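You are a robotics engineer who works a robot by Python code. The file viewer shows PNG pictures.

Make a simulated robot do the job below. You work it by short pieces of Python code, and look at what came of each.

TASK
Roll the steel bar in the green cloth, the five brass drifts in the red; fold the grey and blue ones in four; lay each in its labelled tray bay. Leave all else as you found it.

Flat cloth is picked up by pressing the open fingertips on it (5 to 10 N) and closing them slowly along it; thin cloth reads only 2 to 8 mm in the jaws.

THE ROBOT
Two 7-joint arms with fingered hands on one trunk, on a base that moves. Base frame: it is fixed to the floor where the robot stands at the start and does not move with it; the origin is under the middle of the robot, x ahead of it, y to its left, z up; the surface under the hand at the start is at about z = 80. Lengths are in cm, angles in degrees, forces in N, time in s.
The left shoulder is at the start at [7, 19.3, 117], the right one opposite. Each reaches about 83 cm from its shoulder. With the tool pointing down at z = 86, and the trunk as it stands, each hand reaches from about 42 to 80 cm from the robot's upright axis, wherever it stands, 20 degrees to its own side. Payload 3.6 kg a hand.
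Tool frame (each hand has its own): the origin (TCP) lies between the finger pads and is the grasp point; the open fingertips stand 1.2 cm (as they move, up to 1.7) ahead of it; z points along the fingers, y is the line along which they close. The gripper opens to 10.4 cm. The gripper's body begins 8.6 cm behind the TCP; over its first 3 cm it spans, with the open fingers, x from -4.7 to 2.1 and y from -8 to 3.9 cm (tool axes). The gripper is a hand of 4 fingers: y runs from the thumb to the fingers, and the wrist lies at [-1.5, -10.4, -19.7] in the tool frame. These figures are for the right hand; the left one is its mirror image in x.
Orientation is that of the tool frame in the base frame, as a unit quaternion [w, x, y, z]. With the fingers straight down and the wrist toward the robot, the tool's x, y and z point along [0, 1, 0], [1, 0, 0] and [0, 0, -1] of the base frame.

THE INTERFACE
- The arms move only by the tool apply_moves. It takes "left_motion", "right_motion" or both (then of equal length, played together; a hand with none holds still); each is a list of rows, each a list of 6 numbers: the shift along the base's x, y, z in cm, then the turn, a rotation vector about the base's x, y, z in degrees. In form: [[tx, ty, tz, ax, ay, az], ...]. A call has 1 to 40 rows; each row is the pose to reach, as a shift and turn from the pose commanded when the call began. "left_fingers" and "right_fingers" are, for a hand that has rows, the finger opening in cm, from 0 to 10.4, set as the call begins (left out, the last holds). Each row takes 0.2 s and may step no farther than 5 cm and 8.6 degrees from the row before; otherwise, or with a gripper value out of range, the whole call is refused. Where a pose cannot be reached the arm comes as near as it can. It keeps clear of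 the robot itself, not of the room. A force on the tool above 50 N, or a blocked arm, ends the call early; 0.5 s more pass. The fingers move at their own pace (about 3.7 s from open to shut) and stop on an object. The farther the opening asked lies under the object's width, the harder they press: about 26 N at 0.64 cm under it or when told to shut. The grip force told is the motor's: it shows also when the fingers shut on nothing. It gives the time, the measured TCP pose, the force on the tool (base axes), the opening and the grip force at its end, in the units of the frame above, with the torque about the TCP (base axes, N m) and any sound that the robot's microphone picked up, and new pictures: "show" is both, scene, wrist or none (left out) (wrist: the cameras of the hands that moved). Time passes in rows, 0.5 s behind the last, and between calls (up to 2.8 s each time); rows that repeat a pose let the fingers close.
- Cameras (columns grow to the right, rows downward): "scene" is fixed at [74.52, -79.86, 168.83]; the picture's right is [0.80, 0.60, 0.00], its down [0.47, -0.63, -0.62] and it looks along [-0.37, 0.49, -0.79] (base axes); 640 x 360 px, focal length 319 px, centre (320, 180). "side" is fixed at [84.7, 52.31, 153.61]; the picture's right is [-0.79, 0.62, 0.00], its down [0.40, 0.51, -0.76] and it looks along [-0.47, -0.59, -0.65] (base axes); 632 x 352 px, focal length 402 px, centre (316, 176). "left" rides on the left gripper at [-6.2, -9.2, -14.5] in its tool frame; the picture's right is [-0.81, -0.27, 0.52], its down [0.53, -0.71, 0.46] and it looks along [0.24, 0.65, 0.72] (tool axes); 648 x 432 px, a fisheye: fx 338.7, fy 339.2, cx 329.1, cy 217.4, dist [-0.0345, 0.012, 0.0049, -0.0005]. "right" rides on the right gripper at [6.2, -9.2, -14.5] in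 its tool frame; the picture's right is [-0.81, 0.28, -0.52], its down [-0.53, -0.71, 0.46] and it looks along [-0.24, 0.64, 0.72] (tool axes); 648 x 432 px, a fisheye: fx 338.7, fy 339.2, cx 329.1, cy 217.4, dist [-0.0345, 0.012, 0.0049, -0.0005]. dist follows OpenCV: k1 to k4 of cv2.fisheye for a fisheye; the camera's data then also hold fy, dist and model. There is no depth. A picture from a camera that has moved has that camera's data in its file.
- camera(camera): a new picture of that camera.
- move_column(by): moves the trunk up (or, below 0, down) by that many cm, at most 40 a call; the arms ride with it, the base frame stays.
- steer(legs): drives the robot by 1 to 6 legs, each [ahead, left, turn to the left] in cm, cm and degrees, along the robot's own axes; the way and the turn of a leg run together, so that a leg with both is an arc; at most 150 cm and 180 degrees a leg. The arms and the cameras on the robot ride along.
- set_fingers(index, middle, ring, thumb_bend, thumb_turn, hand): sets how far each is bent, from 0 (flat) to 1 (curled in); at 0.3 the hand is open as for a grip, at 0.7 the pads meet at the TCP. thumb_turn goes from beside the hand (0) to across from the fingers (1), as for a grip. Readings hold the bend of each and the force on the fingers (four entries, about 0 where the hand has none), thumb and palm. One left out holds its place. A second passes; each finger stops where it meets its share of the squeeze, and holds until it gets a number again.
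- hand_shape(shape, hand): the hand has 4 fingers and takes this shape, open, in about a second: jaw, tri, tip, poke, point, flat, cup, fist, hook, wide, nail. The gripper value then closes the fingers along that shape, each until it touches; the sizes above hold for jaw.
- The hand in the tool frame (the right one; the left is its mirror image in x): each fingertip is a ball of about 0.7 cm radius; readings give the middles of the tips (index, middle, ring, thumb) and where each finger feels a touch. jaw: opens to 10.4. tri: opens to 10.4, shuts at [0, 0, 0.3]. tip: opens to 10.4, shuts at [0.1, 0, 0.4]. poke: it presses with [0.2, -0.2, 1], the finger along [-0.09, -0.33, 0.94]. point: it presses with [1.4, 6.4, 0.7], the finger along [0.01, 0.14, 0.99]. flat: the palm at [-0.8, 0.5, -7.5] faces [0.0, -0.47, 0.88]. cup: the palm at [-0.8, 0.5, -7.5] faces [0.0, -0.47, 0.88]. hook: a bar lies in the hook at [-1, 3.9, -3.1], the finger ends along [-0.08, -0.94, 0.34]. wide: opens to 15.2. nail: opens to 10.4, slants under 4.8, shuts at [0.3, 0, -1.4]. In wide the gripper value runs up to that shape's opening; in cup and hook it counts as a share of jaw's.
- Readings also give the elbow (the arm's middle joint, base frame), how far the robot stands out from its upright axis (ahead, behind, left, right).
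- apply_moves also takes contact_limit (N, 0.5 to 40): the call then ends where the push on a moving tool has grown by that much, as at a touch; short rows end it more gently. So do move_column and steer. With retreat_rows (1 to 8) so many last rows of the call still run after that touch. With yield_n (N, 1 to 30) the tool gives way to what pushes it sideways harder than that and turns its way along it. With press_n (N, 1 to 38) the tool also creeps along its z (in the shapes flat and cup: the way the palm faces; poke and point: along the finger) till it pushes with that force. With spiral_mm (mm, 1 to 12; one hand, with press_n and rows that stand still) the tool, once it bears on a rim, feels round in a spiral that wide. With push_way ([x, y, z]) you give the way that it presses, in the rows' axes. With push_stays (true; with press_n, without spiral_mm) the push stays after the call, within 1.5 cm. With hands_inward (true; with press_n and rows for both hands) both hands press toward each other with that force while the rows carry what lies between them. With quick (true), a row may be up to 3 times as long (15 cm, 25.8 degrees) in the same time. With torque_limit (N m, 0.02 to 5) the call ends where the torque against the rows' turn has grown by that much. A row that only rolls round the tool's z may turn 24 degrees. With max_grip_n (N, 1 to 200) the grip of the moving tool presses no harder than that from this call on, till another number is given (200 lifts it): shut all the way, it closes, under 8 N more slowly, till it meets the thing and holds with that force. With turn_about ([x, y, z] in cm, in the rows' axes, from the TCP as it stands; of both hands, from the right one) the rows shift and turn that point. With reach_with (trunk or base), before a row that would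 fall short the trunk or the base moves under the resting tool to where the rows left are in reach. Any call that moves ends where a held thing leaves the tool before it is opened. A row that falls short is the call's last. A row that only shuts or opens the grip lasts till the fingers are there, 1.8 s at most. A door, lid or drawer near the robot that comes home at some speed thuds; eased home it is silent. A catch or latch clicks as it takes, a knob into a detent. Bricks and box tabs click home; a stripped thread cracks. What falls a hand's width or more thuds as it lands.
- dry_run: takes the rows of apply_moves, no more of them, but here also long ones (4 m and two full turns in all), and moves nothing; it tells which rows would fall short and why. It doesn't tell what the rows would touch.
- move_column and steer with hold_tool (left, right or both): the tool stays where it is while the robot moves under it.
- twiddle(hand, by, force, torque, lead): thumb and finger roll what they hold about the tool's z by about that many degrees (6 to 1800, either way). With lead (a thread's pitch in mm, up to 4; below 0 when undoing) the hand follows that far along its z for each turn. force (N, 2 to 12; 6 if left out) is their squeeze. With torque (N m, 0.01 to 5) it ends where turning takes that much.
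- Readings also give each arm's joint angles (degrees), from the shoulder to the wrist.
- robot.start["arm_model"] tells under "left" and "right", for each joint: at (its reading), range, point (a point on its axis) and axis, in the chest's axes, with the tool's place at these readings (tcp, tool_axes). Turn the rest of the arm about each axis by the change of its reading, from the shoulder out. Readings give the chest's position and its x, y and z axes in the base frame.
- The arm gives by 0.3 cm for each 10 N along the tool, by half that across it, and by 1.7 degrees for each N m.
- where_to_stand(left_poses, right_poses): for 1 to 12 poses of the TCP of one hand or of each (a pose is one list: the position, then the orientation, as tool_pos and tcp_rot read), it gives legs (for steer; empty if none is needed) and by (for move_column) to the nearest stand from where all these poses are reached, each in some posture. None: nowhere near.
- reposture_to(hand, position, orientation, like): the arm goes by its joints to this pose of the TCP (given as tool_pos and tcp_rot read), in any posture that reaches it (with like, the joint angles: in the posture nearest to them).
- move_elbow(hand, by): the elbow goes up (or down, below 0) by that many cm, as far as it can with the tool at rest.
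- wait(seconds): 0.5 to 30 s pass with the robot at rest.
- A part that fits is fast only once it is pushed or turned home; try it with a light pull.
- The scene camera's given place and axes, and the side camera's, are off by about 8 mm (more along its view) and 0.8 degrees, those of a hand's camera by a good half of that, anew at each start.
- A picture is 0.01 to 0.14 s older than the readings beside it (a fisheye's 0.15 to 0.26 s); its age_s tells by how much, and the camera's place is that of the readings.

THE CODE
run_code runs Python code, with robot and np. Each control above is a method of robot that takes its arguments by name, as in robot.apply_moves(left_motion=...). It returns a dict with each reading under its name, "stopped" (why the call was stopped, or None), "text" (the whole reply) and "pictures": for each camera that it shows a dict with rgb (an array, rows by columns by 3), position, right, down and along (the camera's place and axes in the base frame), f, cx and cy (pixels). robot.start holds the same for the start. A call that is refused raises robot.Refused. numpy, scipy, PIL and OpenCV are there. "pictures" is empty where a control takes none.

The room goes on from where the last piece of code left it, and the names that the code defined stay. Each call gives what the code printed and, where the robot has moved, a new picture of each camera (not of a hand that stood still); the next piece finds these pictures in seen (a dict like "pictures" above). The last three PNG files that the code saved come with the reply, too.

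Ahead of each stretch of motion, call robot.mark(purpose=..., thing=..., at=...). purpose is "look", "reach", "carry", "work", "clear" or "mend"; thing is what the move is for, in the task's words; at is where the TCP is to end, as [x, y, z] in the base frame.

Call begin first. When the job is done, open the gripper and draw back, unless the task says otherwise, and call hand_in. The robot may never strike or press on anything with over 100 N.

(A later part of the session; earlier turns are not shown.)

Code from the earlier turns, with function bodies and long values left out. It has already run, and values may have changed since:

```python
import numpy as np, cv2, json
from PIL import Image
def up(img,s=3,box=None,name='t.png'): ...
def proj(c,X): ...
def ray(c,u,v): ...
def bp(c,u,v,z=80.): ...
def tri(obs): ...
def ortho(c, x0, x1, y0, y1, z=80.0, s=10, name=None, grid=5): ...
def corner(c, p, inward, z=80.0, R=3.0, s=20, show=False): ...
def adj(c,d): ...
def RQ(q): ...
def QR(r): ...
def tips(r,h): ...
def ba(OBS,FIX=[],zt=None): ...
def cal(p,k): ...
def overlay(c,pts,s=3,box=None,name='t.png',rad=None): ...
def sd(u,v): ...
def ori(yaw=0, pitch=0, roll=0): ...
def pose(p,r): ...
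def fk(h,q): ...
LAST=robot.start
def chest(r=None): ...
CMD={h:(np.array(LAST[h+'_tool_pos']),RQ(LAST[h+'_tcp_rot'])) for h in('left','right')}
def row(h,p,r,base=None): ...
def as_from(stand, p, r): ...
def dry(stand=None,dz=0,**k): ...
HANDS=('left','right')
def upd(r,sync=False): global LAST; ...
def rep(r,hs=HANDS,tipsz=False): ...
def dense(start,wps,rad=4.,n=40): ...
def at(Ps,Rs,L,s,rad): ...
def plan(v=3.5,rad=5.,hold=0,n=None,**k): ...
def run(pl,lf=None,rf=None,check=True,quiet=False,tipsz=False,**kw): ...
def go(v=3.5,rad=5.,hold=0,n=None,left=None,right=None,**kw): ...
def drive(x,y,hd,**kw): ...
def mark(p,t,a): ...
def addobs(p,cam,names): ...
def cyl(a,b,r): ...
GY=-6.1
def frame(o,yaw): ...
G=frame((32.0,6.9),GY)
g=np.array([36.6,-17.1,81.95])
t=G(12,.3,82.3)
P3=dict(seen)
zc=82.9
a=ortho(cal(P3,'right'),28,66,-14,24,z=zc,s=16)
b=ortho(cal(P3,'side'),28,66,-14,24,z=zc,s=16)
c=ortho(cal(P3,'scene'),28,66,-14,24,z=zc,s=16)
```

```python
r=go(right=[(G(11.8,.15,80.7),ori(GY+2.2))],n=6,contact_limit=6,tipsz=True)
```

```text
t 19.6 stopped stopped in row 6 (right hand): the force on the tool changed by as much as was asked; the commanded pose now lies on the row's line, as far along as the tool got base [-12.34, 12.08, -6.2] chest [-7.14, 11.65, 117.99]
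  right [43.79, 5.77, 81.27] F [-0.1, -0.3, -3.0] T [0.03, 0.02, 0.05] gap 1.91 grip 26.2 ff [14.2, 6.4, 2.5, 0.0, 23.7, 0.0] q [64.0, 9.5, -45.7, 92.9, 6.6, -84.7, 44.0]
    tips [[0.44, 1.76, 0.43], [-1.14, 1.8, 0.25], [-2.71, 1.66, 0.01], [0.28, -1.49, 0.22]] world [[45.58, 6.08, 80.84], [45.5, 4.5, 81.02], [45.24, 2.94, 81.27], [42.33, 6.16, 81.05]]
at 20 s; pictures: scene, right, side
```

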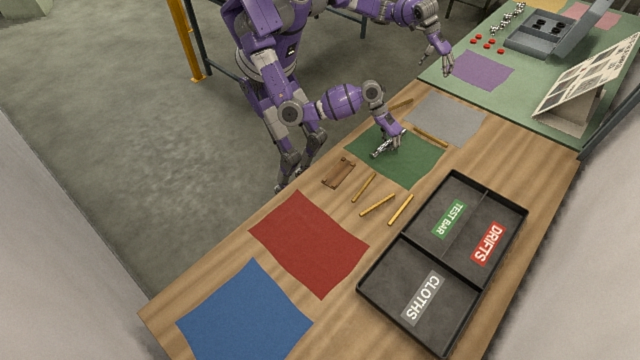

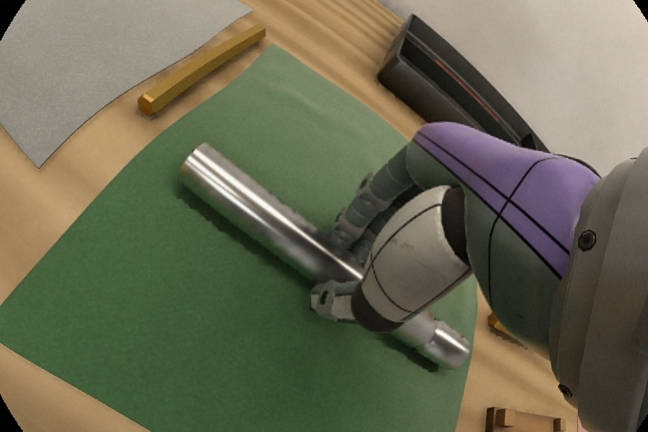

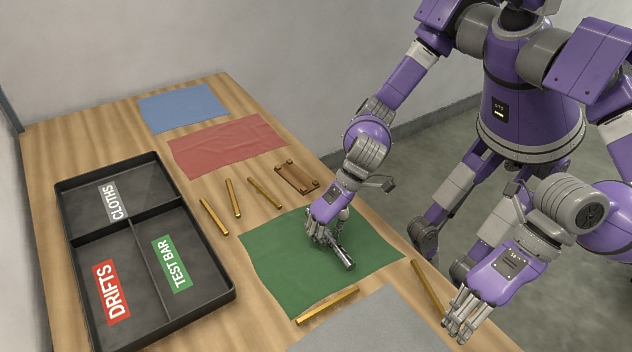

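```python
p,R_=CMD['right']
mark('clear','steel bar',p+[0,0,4])
r=go(right=[(p,R_)],n=1,rf=3.8,tipsz=True)
YL,YR=GY-6,GY+6
hl,hr=G(3.75,9,84),G(3.85,-9,84)
mark('reach','green cloth',G(3.85,-9,81.3))
r=go(right=[(p+[0,0,4.5],R_),(G(7,-6,86),ori(YR)),(hr,ori(YR))],left=[(G(5.5,29,93),ori(GY)),(G(4,12,87),ori(YL)),(hl,ori(YL))],lf=3.5,v=3.2,rad=3,tipsz=True)
```

```text
t 21.6 stopped None base [-12.34, 12.08, -6.2] chest [-7.15, 11.66, 117.99]
  right [43.8, 5.77, 81.29] F [-0.1, 0.1, 0.3] T [-0.02, 0.01, -0.01] gap 3.89 grip 0.0 ff [0.0, 0.0, 0.1, 0.1, 0.1, 0.0] q [64.0, 9.4, -45.7, 92.8, 6.5, -84.8, 44.0]
    tips [[0.58, 2.6, 0.39], [-1.12, 2.58, 0.36], [-2.65, 2.69, 0.03], [-0.02, -2.7, 0.28]] world [[46.44, 6.15, 80.9], [46.29, 4.46, 80.94], [46.28, 2.93, 81.28], [41.11, 5.95, 81.01]]
t 24.5 stopped None base [-12.33, 12.08, -6.2] chest [-7.14, 11.66, 117.96]
  left [36.72, 15.43, 83.99] F [0.2, 0.2, 0.0] T [-0.03, 0.03, -0.03] gap 3.31 grip 0.0 ff [0.1, 0.1, 0.0, 0.1, 0.0, 0.0] q [54.6, 27.9, -41.7, 120.7, 15.1, -90.9, 43.6]
    tips [[-0.57, 2.41, 0.42], [1.12, 2.45, 0.37], [2.67, 2.46, -0.01], [0.07, -2.59, 0.28]] world [[38.96, 14.37, 83.59], [39.35, 16.02, 83.64], [39.68, 17.53, 84.02], [34.2, 16.04, 83.69]]
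  right [34.82, -2.41, 83.88] F [0.1, 0.1, 0.3] T [-0.03, 0.04, -0.02] gap 3.89 grip 0.2 ff [0.0, 0.0, 0.1, 0.0, 0.0, 0.1] q [53.1, 28.7, -39.2, 120.9, 16.3, -90.1, 41.5]
    tips [[0.58, 2.6, 0.39], [-1.12, 2.58, 0.36], [-2.65, 2.69, 0.03], [-0.02, -2.7, 0.28]] world [[37.42, -1.82, 83.5], [37.4, -3.52, 83.52], [37.52, -5.05, 83.84], [32.12, -2.44, 83.6]]
at 24 s; pictures: scene, right, left, side
```

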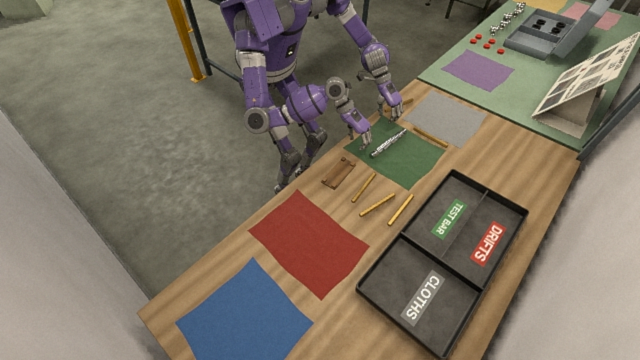

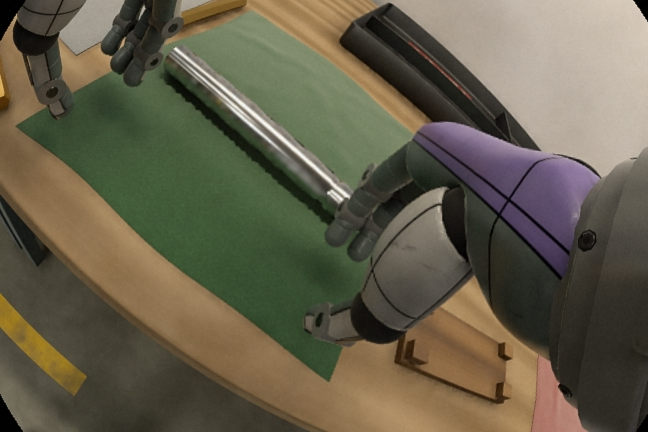

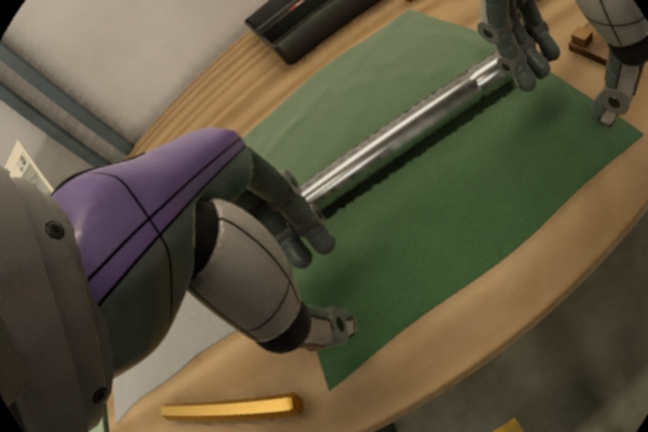

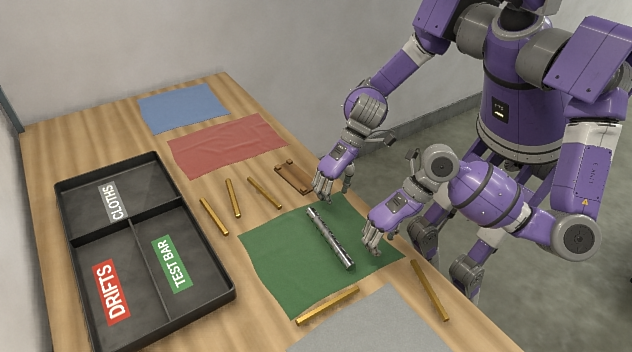

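```python
P4=dict(seen)
def omark(im,pts,x1,y1,s,r=.7,col=(0,255,255)):
    for X in pts: cv2.circle(im,(int((y1-X[1])*s),int((x1-X[0])*s)),max(2,int(r*s)),col,1)
    return im
def views(p,cams,x0,x1,y0,y1,z=80.1,s=16,pts=[],name='a.png',r=.7,cols=2):
    ims=[omark(ortho(cal(p,k),x0,x1,y0,y1,z=z,s=s),pts,x1,y1,s,r) for k in cams]
    while len(ims)%cols: ims.append(ims[0]*0)
    Image.fromarray(np.vstack([np.hstack(ims[i:i+cols]) for i in range(0,len(ims),cols)])).save(name)
T=np.concatenate([tips(LAST,'left'),tips(LAST,'right')])
views(P4,['left','right'],26,66,-14,24,s=22,pts=T)
views(P4,['left','right','side','scene'],36,54,-14,24,z=81.3,s=22,name='b.png')
```

```text
at 24 s; pictures: a.png, b.png
```

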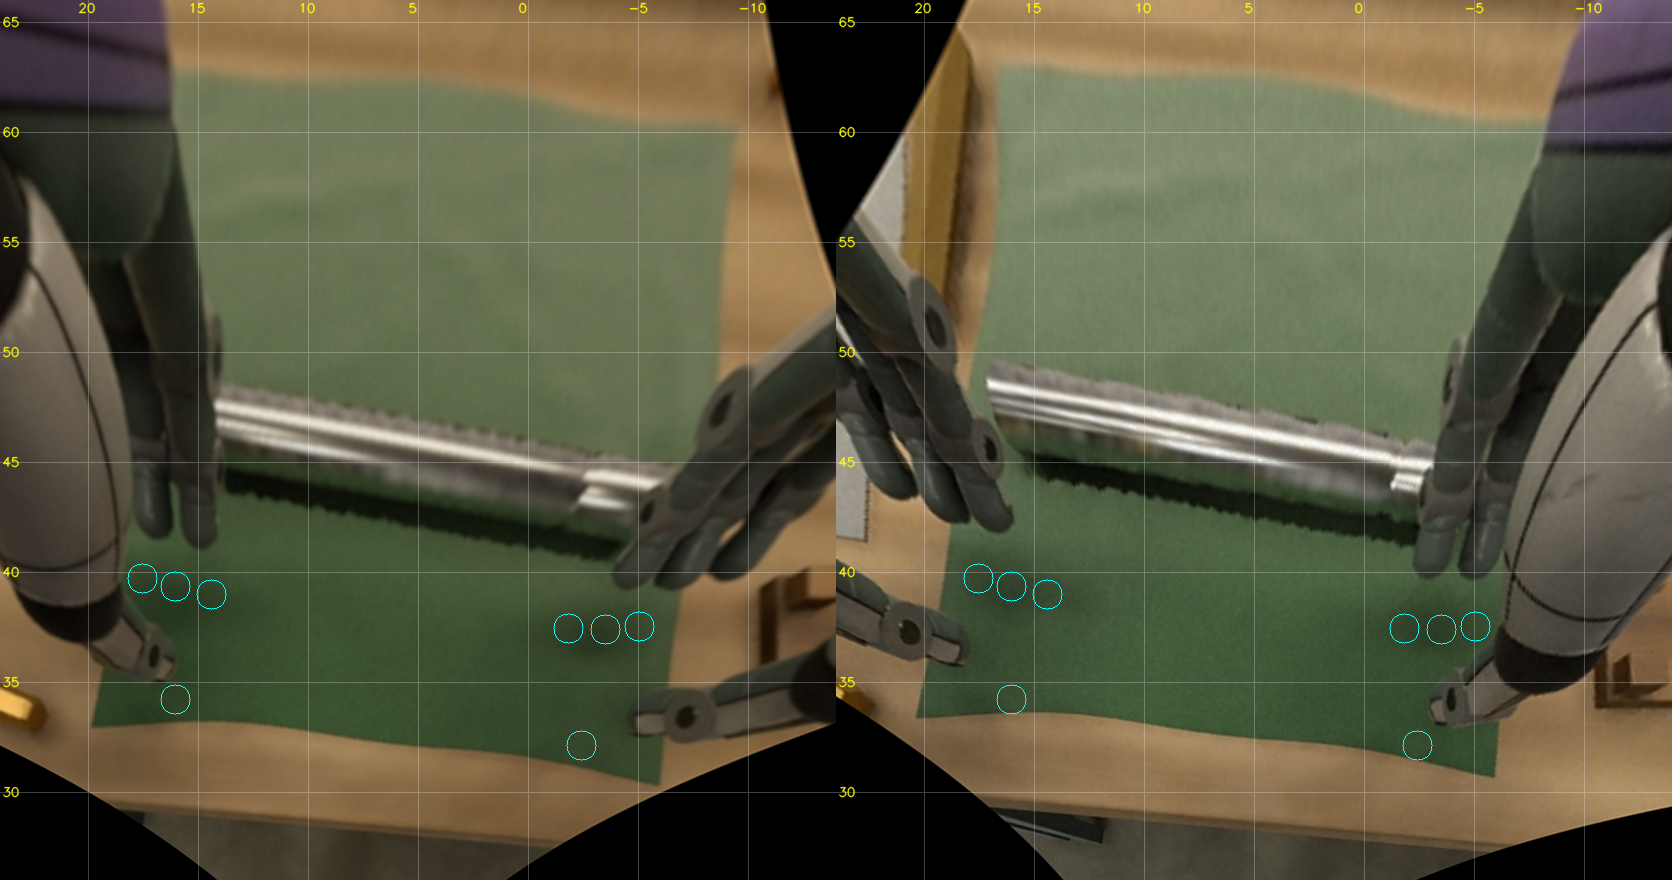

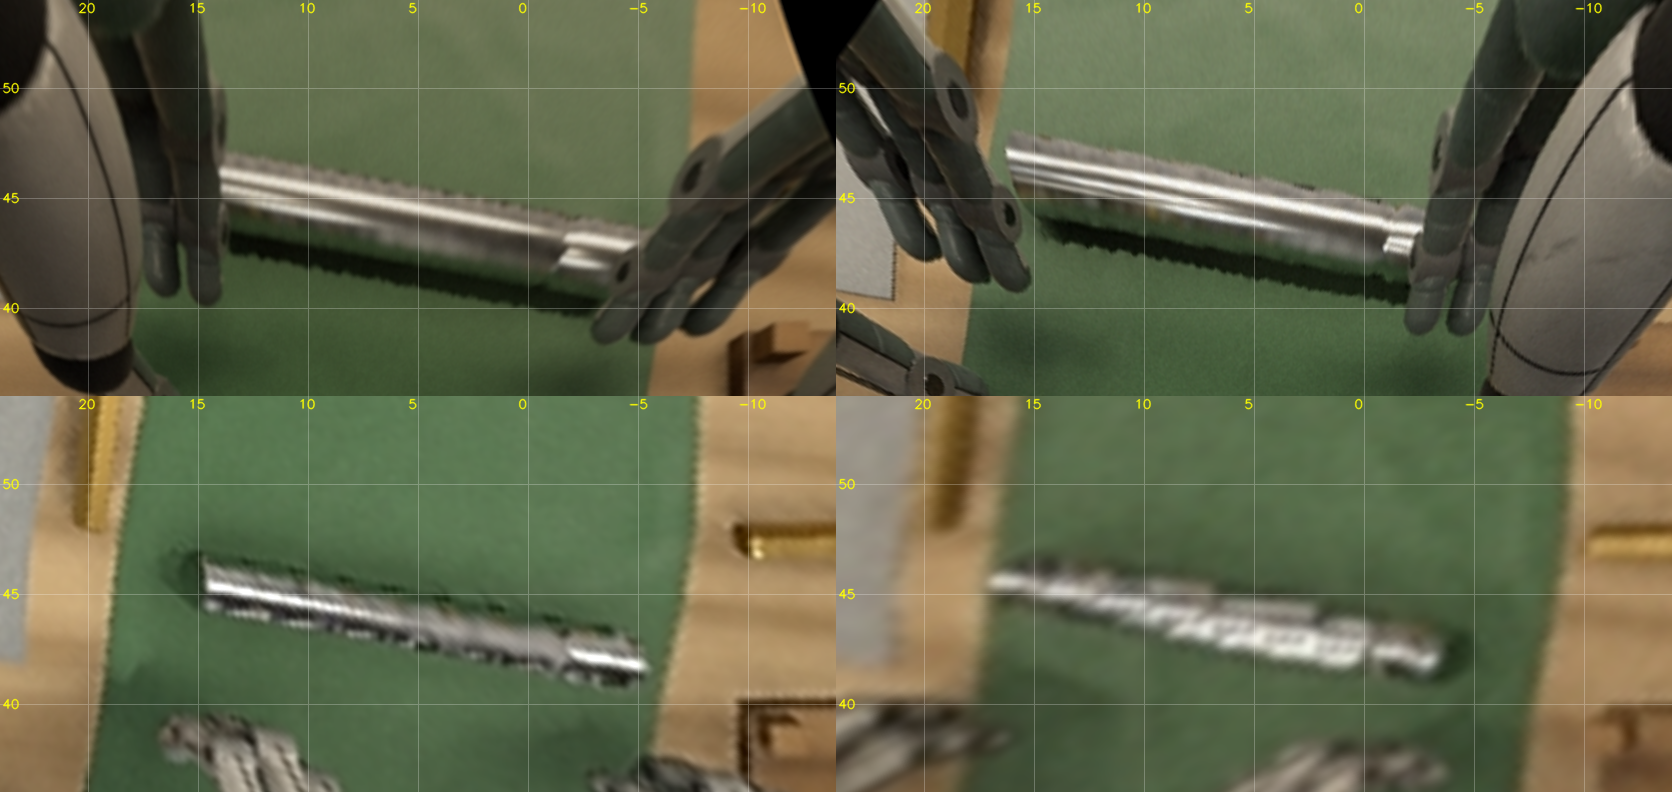

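```python
pl_,pr_=G(3.55,9,81.15),G(3.75,-9,81.15)
r=go(left=[(pl_,ori(YL))],right=[(pr_,ori(YR))],n=3,quiet=True)
r=go(left=[CMD['left']],right=[CMD['right']],n=6,press_n=7,tipsz=True)
print(r['text'][-600:])
```

```text
t 27.2 stopped None base [-12.34, 12.08, -6.2] chest [-7.24, 11.66, 117.97]
  left [36.48, 15.43, 81.19] F [-0.2, 0.0, 8.3] T [-0.01, 0.18, 0.0] gap 3.6 grip 0.0 ff [0.0, 0.0, 0.1, 0.0, 0.3, 0.1] q [51.6, 28.1, -42.7, 118.2, 12.7, -86.1, 43.8]
    tips [[-0.57, 2.41, 0.42], [1.15, 2.42, 0.31], [2.67, 2.46, -0.01], [0.0, -2.42, 0.36]] world [[38.72, 14.37, 80.79], [39.09, 16.05, 80.9], [39.44, 17.53, 81.22], [34.12, 15.93, 80.81]]
  right [34.82, -2.41, 81.28] F [-0.4, -0.4, 6.9] T [-0.01, 0.22, 0.01] gap 3.67 grip 0.1 ff [0.0, 0.1, 0.0, 0.1, 0.0, 0.0] q [50.6, 28.7, -40.1, 118.1, 14.3, -85.6, 41.3]
    tips [[0.58, 2.6, 0.39], [-1.12, 2.58, 0.36], [-2.65, 2.69, 0.03], [-0.02, -2.7, 0.28]] world [[37.42, -1.82, 80.89], [37.4, -3.52, 80.92], [37.52, -5.05, 81.24], [32.12, -2.44, 81.0]]
 0.0, 0.1, 0.0, 0.0]
right_fingertips: [[0.58, 2.6, 0.39], [-1.12, 2.58, 0.36], [-2.65, 2.69, 0.03], [-0.02, -2.7, 0.28]]
right_joint angles: [50.6, 28.7, -40.1, 118.1, 14.3, -85.6, 41.3]
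right_elbow: [4.0, -22.3, 91.8]
left joints allow a turn about the tool's z of: [220.0, -70.0]
right joints allow a turn about the tool's z of: [70.0, -220.0]
trunk travel left (down, up): [-40.4, 13.2]
robot x, y, heading: [-12.34, 12.08, -6.2]
stands out: [55.0, 26.0, 40.0, 40.0]
chest position: [-7.24, 11.66, 117.97]
chest axes: [[0.8785, -0.0946, -0.4683], [0.1071, 0.9943, 0.0], [0.4656, -0.0502, 0.8836]]
at 27 s; pictures: scene, right, left, side
```

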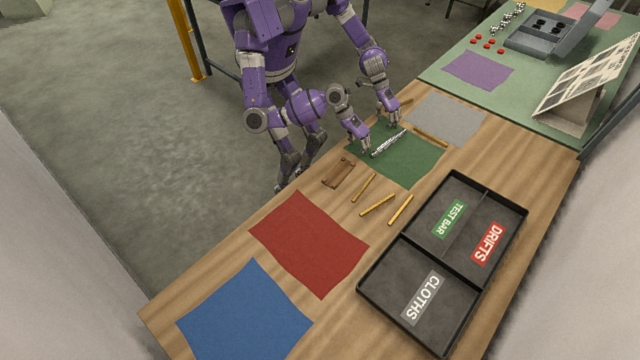

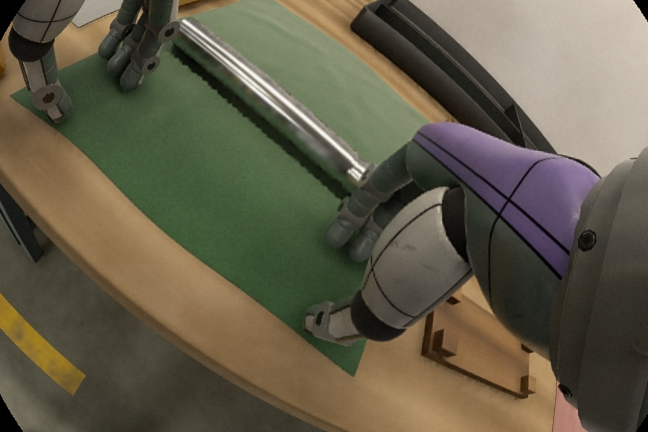

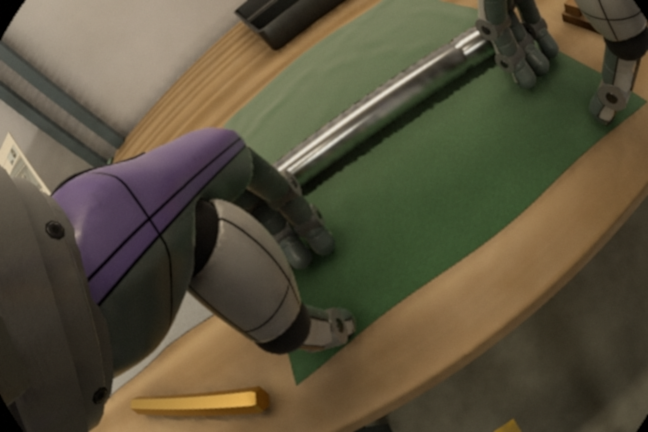

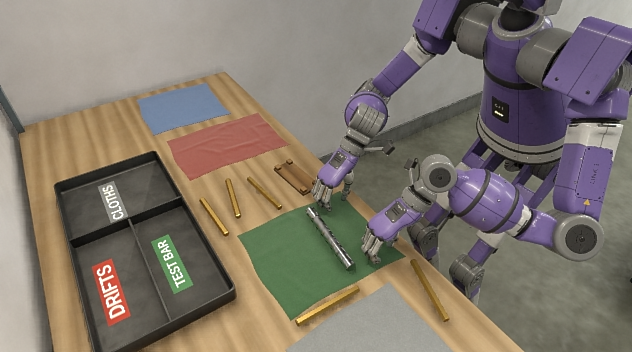

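```python
r=go(left=[(CMD['left'][0]-[0,0,.1],ori(YL,-2.5))],right=[(CMD['right'][0]-[0,0,.1],ori(YR,-2.5))],n=2,hold=4,press_n=8,tipsz=True)
```

```text
t 28.6 stopped None base [-12.34, 12.08, -6.2] chest [-7.26, 11.67, 117.97]
  left [36.58, 15.43, 81.23] F [0.0, -0.6, 10.0] T [-0.08, -0.2, -0.02] gap 3.6 grip 0.1 ff [0.3, 0.0, 0.0, 0.1, 0.0, 0.0] q [53.0, 27.3, -42.4, 116.8, 14.8, -88.0, 42.9]
    tips [[-0.57, 2.41, 0.42], [1.11, 2.37, 0.42], [2.67, 2.46, -0.01], [0.1, -2.56, 0.25]] world [[38.8, 14.37, 80.73], [39.12, 16.02, 80.74], [39.54, 17.53, 81.17], [34.09, 16.07, 81.06]]
  right [34.89, -2.37, 81.33] F [0.5, -0.3, 8.5] T [0.0, -0.18, 0.0] gap 3.56 grip 0.1 ff [0.3, 0.1, 0.1, 0.0, 0.1, 0.1] q [51.7, 27.9, -39.8, 117.0, 15.7, -87.4, 41.0]
    tips [[0.58, 2.6, 0.39], [-0.97, 2.65, 0.35], [-2.65, 2.69, 0.03], [-0.02, -2.7, 0.28]] world [[37.48, -1.79, 80.86], [37.52, -3.35, 80.89], [37.57, -5.03, 81.2], [32.18, -2.38, 81.13]]
at 29 s; pictures: scene, side
```

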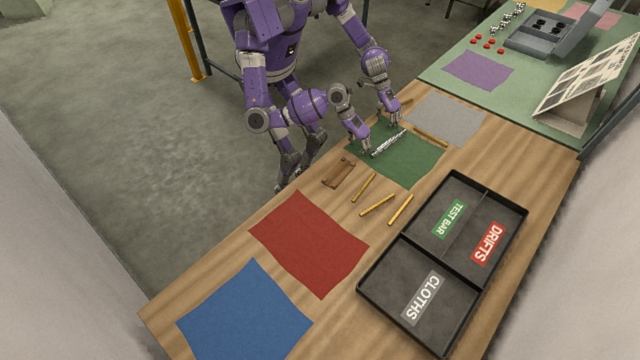

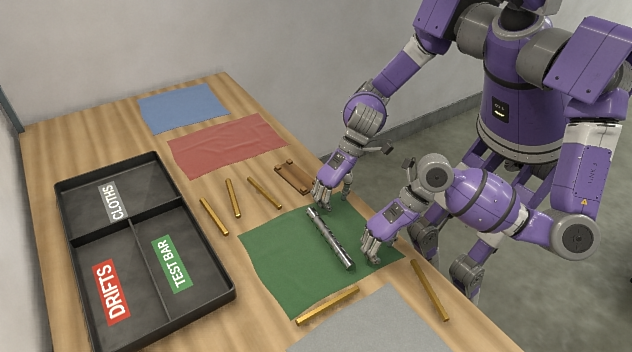

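```python
U=np.array([np.cos(np.radians(GY)),np.sin(np.radians(GY)),0])
sh=[0,.2,.5,.8,1.1,1.4,1.6,1.6,1.6,1.6]
mark('work','green cloth',CMD['right'][0]+1.6*U)
pl={h:[(CMD[h][0]+U*s_-[0,0,.08],ori(y,-1.3)) for s_ in sh] for h,y in(('left',YL),('right',YR))}
r=run(pl,lf=0.,rf=0.,press_n=8,tipsz=True)
```

```text
t 31.1 stopped None base [-12.34, 12.07, -6.3] chest [-7.21, 11.65, 117.96]
  left [38.12, 15.18, 81.17] F [-0.5, -1.9, 7.9] T [-0.05, -0.04, -0.03] gap 0.0 grip 25.6 ff [0.0, 0.0, 0.1, 0.1, 0.0, 0.0] q [54.7, 26.3, -41.8, 113.4, 16.1, -86.7, 41.6]
    tips [[-0.54, 0.29, 0.34], [1.12, -0.13, 0.49], [2.67, 0.03, -0.06], [0.11, -0.3, 0.28]] world [[38.28, 14.59, 80.82], [38.21, 16.3, 80.68], [38.71, 17.78, 81.21], [37.84, 15.35, 80.9]]
  right [36.46, -2.56, 81.2] F [2.0, 0.2, 5.5] T [0.0, -0.02, 0.0] gap 0.0 grip 26.3 ff [0.1, 0.0, 0.0, 0.0, 0.0, 0.0] q [53.4, 26.8, -39.8, 113.7, 15.9, -86.1, 39.9]
    tips [[0.71, 0.21, 0.38], [-1.2, 0.08, 0.44], [-2.7, -0.08, 0.08], [-0.21, 0.14, 0.06]] world [[36.66, -1.85, 80.81], [36.52, -3.76, 80.76], [36.36, -5.26, 81.12], [36.6, -2.77, 81.14]]
at 31 s; pictures: scene, right, left, side
```

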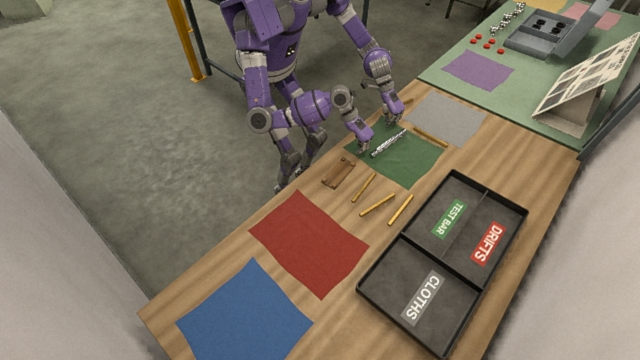

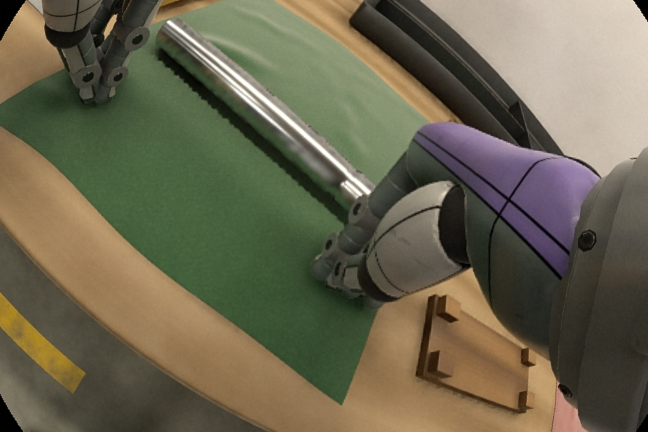

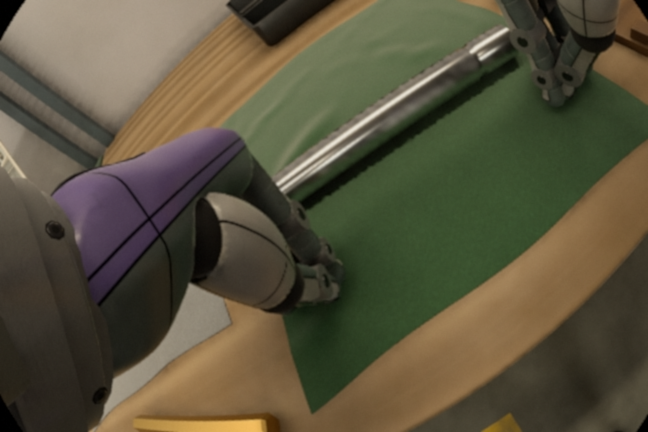

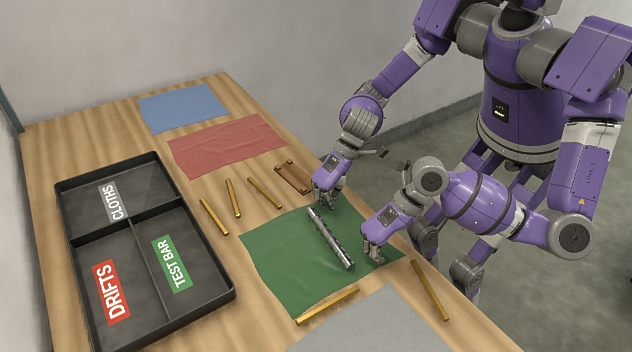

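```python
P5=dict(seen)
def crop(c,box,s): return cv2.resize(c['rgb'][box[1]:box[3],box[0]:box[2]],None,fx=s,fy=s,interpolation=cv2.INTER_CUBIC)
def grid(ims,cols,name):
    H=max(i.shape[0] for i in ims);W=max(i.shape[1] for i in ims)
    ims=[np.pad(i,((0,H-i.shape[0]),(0,W-i.shape[1]),(0,0))) for i in ims]
    while len(ims)%cols: ims.append(ims[0]*0)
    Image.fromarray(np.vstack([np.hstack(ims[i:i+cols]) for i in range(0,len(ims),cols)])).save(name)
grid([crop(P4['right'],(10,0,190,135),5),crop(P5['right'],(10,0,190,135),5),crop(P4['left'],(468,0,648,135),5),crop(P5['left'],(468,0,648,135),5)],2,'a.png')
grid([crop(P5['right'],(280,200,440,330),5),crop(P5['left'],(230,200,390,330),5),crop(P4['right'],(280,220,440,350),5),crop(P4['left'],(230,220,390,350),5)],2,'b.png')
T=np.concatenate([tips(LAST,'left'),tips(LAST,'right')])
views(P5,['left','right'],26,66,-14,24,s=22,pts=T,name='c.png')
print(r['text'])
```

```text
time: 31.1
left_tool_pos: [38.12, 15.18, 81.17]
left_tcp_rot: [-0.013, 0.778, 0.628, -0.014]
left_contact_force: [-0.5, -1.9, 7.9]
left_mean force: [0.99, -1.11, 7.92]
left_torque: [-0.05, -0.04, -0.03]
left_finger_gap: 0.0
left_finger_force: 25.6
left_shape: jaw
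left_bend: [0.69, 0.72, 0.72, 0.7, 1.0]
left_finger forces: [0.0, 0.0, 0.1, 0.1, 0.0, 0.0]
left_fingertips: [[-0.54, 0.29, 0.34], [1.12, -0.13, 0.49], [2.67, 0.03, -0.06], [0.11, -0.3, 0.28]]
left_joint angles: [54.7, 26.3, -41.8, 113.4, 16.1, -86.7, 41.6]
left_elbow: [12.8, 41.0, 92.3]
right_tool_pos: [36.46, -2.56, 81.2]
right_tcp_rot: [-0.01, 0.709, 0.705, -0.01]
right_contact_force: [2.0, 0.2, 5.5]
right_mean force: [1.19, 0.88, 6.82]
right_torque: [0.0, -0.02, 0.0]
right_finger_gap: 0.0
right_finger_force: 26.3
right_shape: jaw
right_bend: [0.7, 0.71, 0.72, 0.7, 1.0]
right_finger forces: [0.1, 0.0, 0.0, 0.0, 0.0, 0.0]
right_fingertips: [[0.71, 0.21, 0.38], [-1.2, 0.08, 0.44], [-2.7, -0.08, 0.08], [-0.21, 0.14, 0.06]]
right_joint angles: [53.4, 26.8, -39.8, 113.7, 15.9, -86.1, 39.9]
right_elbow: [5.5, -21.6, 92.1]
left joints allow a turn about the tool's z of: [210.0, -70.0]
right joints allow a turn about the tool's z of: [70.0, -210.0]
trunk travel left (down, up): [-40.4, 13.2]
robot x, y, heading: [-12.34, 12.07, -6.3]
stands out: [55.0, 26.0, 39.0, 39.0]
chest position: [-7.21, 11.65, 117.96]
chest axes: [[0.8784, -0.0946, -0.4686], [0.1071, 0.9942, 0.0001], [0.4659, -0.0503, 0.8834]]
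at 31 s; pictures: a.png, b.png, c.png
```

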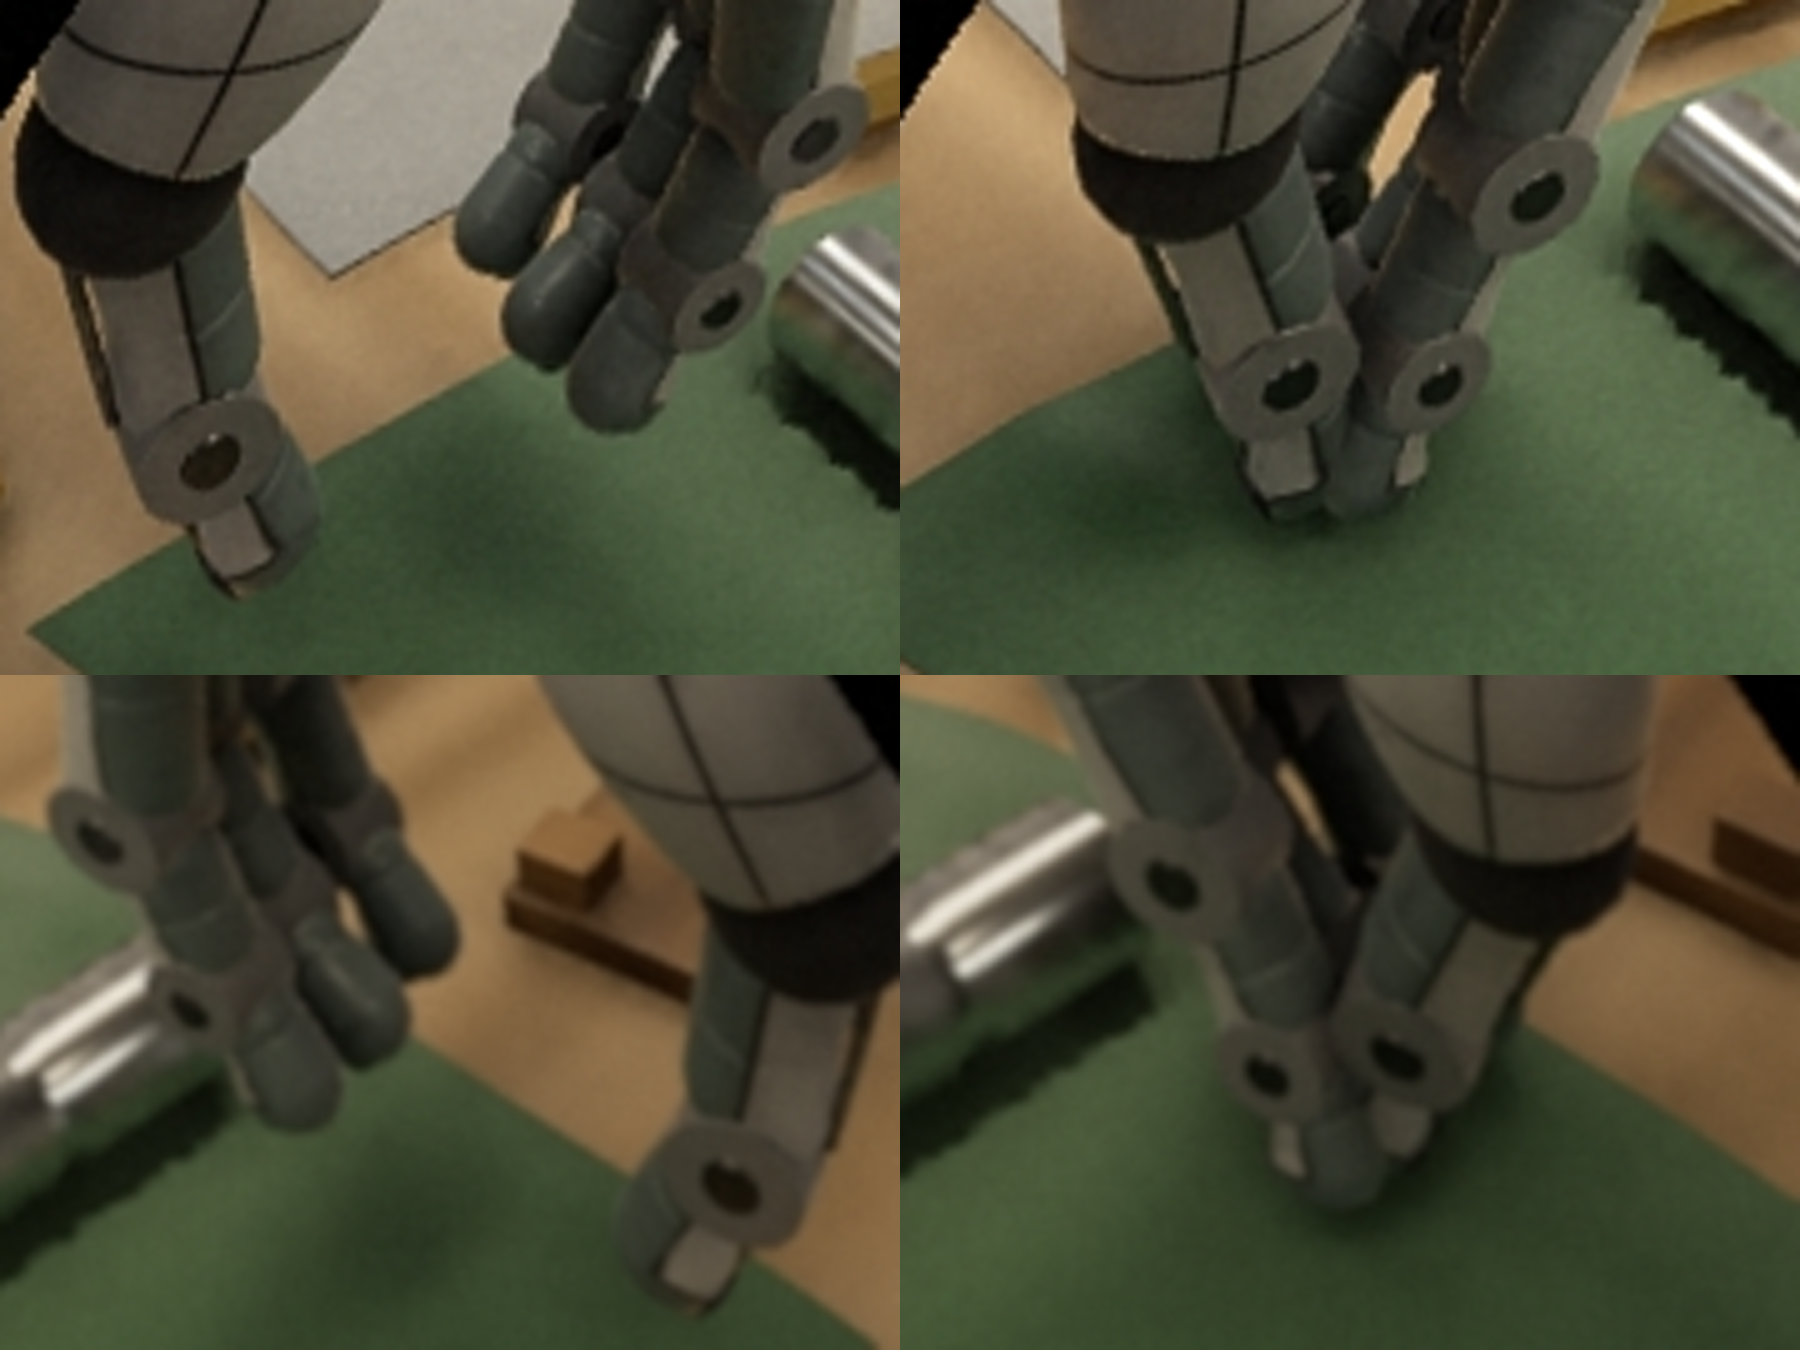

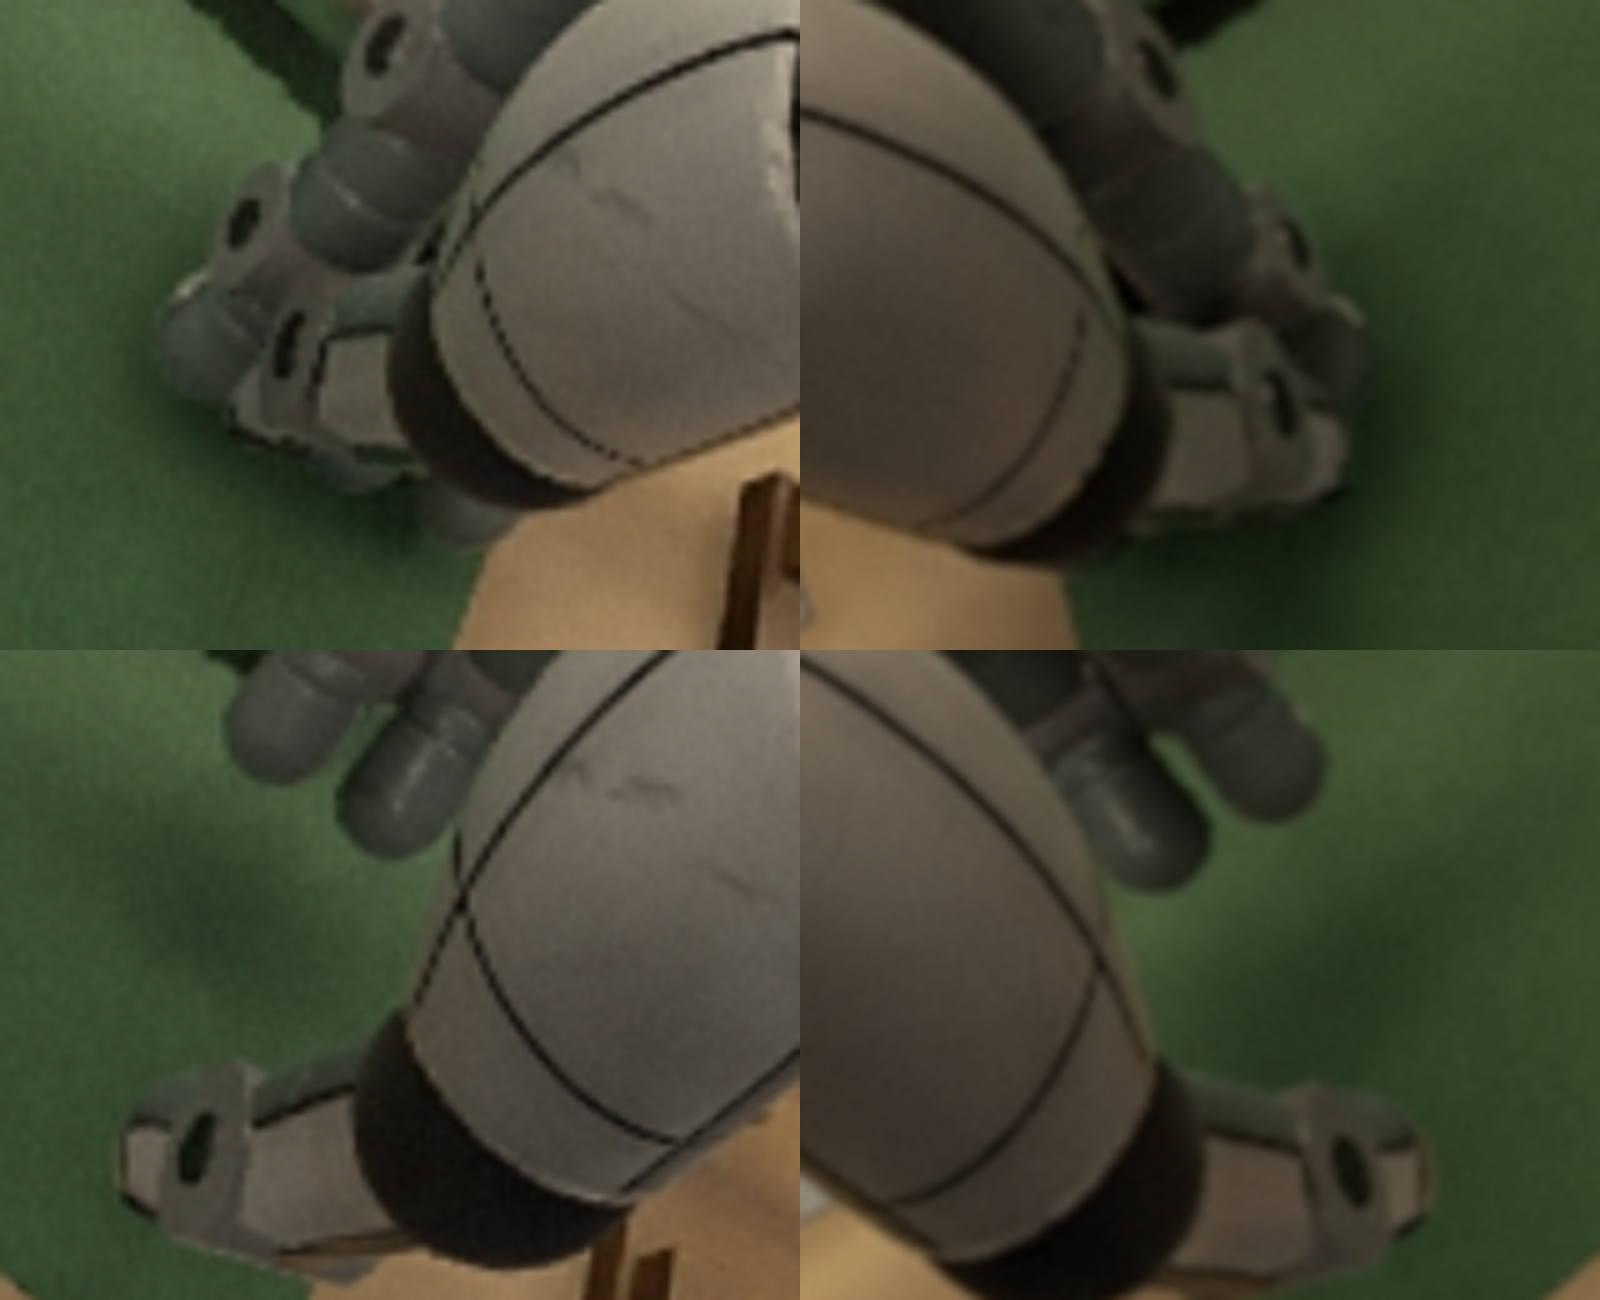

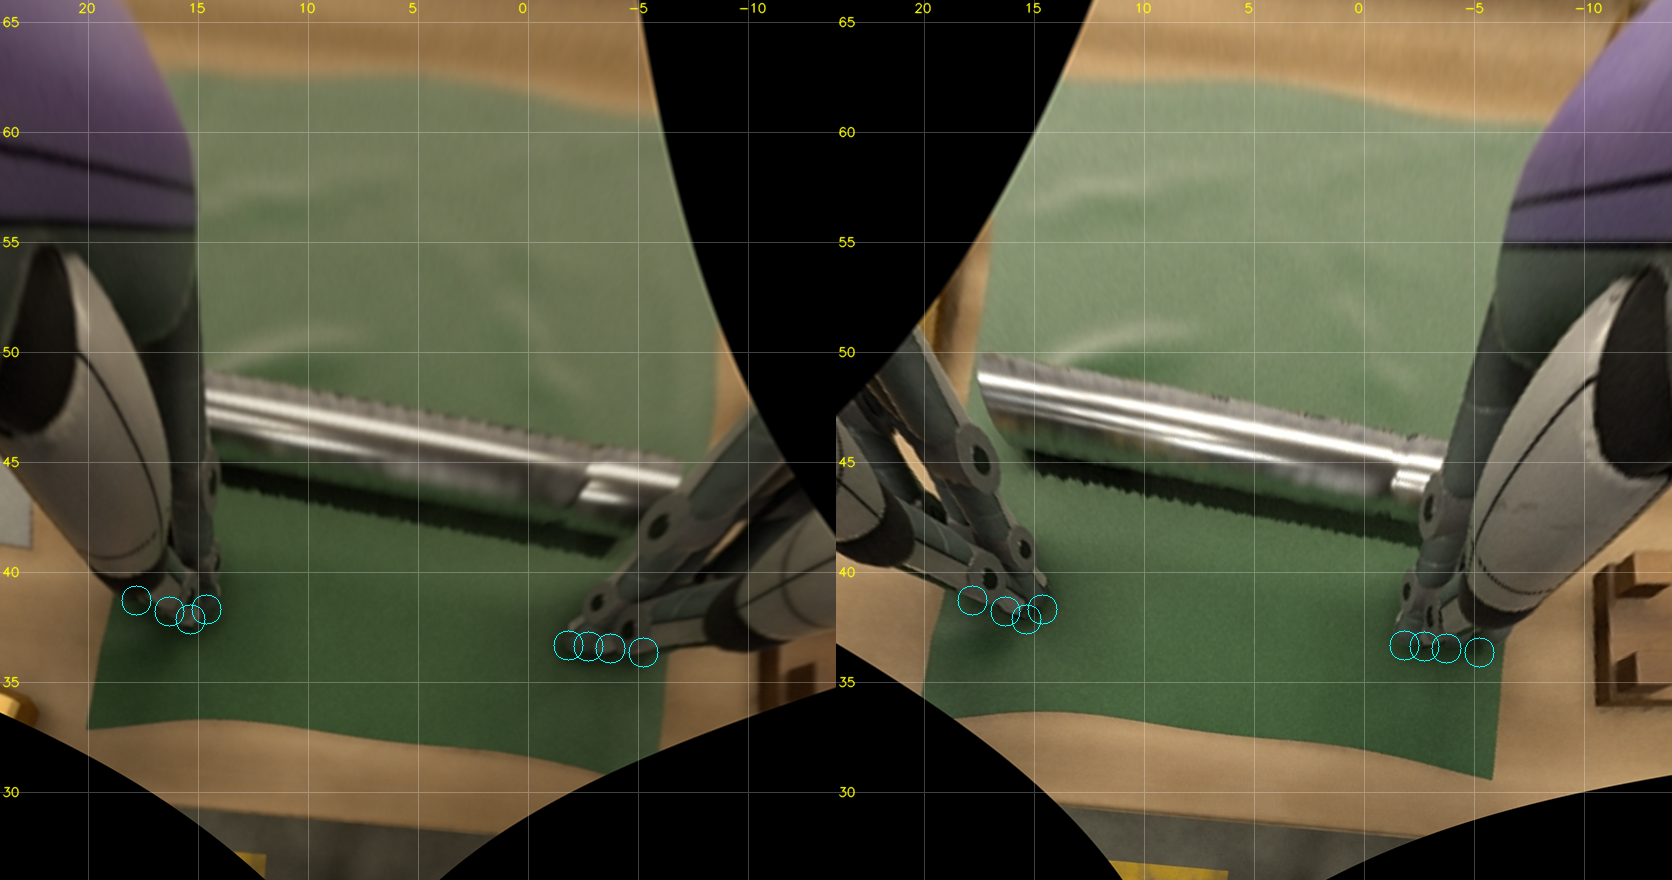

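```python
YAW={'left':YL,'right':YR};PIT={'left':-1.0,'right':-1.0}
def tq(r,h):  # >0: thumb bears more
    return float(np.array(r[h+'_torque'])@RQ(r[h+'_tcp_rot']).apply([1,0,0]))
mark('mend','green cloth',G(5.2,-9,81.2))
pp={'left':G(5.1,9,81.9),'right':G(5.2,-9,81.9)}
r=run({h:[(CMD[h][0]+[0,0,.7],CMD[h][1])] for h in HANDS},quiet=True)
r=run({h:[(pp[h],ori(YAW[h],PIT[h]))]*6 for h in HANDS},lf=5.,rf=5.,quiet=True)
r=run({h:[(pp[h]-[0,0,.4],ori(YAW[h],PIT[h]))]+[(pp[h]-[0,0,.7],ori(YAW[h],PIT[h]))]*4 for h in HANDS},press_n=9,tipsz=True,show='wrist')
Q=[r['pictures']]
print([tq(r,h) for h in HANDS])
def step(gap,shift=0.,press=9,rows=2,k=.5,hs=HANDS,**kw):
    pl={}
    for h in hs:
        F=max(LAST[h+'_contact_force'][2],3.);a=(LAST[h+'_finger_gap']+1.5)/200
        PIT[h]-=k*np.clip(tq(LAST,h)/(F*a),-1,1)
        d=ori(YAW[h]).apply([0,1,0])
        pl[h]=[(CMD[h][0]+d*shift*(i+1)/rows-[0,0,.1],ori(YAW[h],PIT[h])) for i in range(rows)]
    r=run(pl,lf=gap if 'left' in hs else None,rf=gap if 'right' in hs else None,press_n=press,quiet=True,check=False,show='wrist',**kw)
    for h in hs: print(h[0],'t',r['time'],'gap',r[h+'_finger_gap'],'pit %.1f'%PIT[h],'z',r[h+'_tool_pos'][2],'F',r[h+'_contact_force'],'tq %.2f'%tq(r,h),'grip',r[h+'_finger_force'],np.array(r[h+'_fingertips'])[[0,1,3],1:].tolist(),r[h+'_finger forces'])
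    return r
for gp in(4.4,3.8,3.2):
    r=step(gp);Q.append(r['pictures'])
```

```text
t 36.5 stopped None base [-12.34, 12.08, -6.2] chest [-7.28, 11.69, 117.97]
  left [38.05, 15.43, 81.18] F [-1.1, 2.0, 10.1] T [-0.12, -0.27, 0.03] gap 4.97 grip 0.0 ff [0.8, 0.1, 0.1, 0.1, 0.0, 0.0] q [53.7, 26.8, -42.0, 114.5, 14.1, -85.8, 41.9]
    tips [[-0.64, 3.09, 0.42], [1.18, 3.11, 0.36], [2.75, 3.38, -0.06], [-0.01, -3.35, 0.2]] world [[40.94, 14.16, 80.73], [41.34, 15.94, 80.8], [41.93, 17.42, 81.22], [34.77, 16.12, 81.01]]
  right [36.12, -2.55, 81.26] F [-0.5, 0.0, 8.7] T [-0.03, -0.24, -0.02] gap 4.93 grip 0.0 ff [0.9, 0.2, 0.0, 0.1, 0.0, 0.0] q [52.4, 27.5, -39.7, 115.0, 15.0, -85.2, 39.8]
    tips [[0.64, 3.19, 0.41], [-1.12, 3.17, 0.37], [-2.75, 3.34, 0.01], [0.0, -3.28, 0.27]] world [[39.3, -1.89, 80.83], [39.29, -3.65, 80.87], [39.48, -5.28, 81.23], [32.84, -2.57, 81.01]]
[-0.28896313440138804, -0.23979815328107199]
l t 37.6 gap 4.5 pit -0.6 z 81.24 F [-0.8, 0.5, 3.7] tq -0.10 grip 0.1 [[3.25, 0.45], [3.11, 0.36], [-3.05, 0.35]] [0.1, 0.0, 0.0, 0.0, 0.0, 0.1]
r t 37.6 gap 4.28 pit -0.6 z 81.31 F [-1.1, 0.2, 3.4] tq -0.11 grip 0.1 [[3.17, 0.5], [3.09, 0.43], [-2.9, 0.37]] [0.0, 0.1, 0.0, 0.1, 0.0, 0.0]
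l t 39.1 gap 4.54 pit -0.1 z 81.17 F [0.8, -0.5, 5.9] tq -0.11 grip 0.0 [[2.89, 0.44], [3.04, 0.39], [-3.05, 0.35]] [0.1, 0.1, 0.0, 0.1, 0.0, 0.0]
r t 39.1 gap 4.46 pit -0.1 z 81.23 F [0.4, -0.5, 8.7] tq -0.09 grip 0.1 [[2.92, 0.45], [2.93, 0.43], [-3.07, 0.3]] [0.2, 0.1, 0.0, 0.0, 0.1, 0.1]
l t 40.0 gap 4.32 pit 0.2 z 81.19 F [0.8, -0.2, 9.6] tq -0.12 grip 0.1 [[2.89, 0.44], [2.96, 0.49], [-3.05, 0.35]] [0.0, 0.0, 0.0, 0.0, 0.0, 0.1]
r t 40.0 gap 4.36 pit 0.1 z 81.24 F [0.6, 0.3, 9.4] tq -0.09 grip 0.1 [[2.92, 0.45], [2.93, 0.43], [-3.0, 0.27]] [0.2, 0.0, 0.0, 0.0, 0.0, 0.0]
at 40 s; pictures: scene, right, left, side
```

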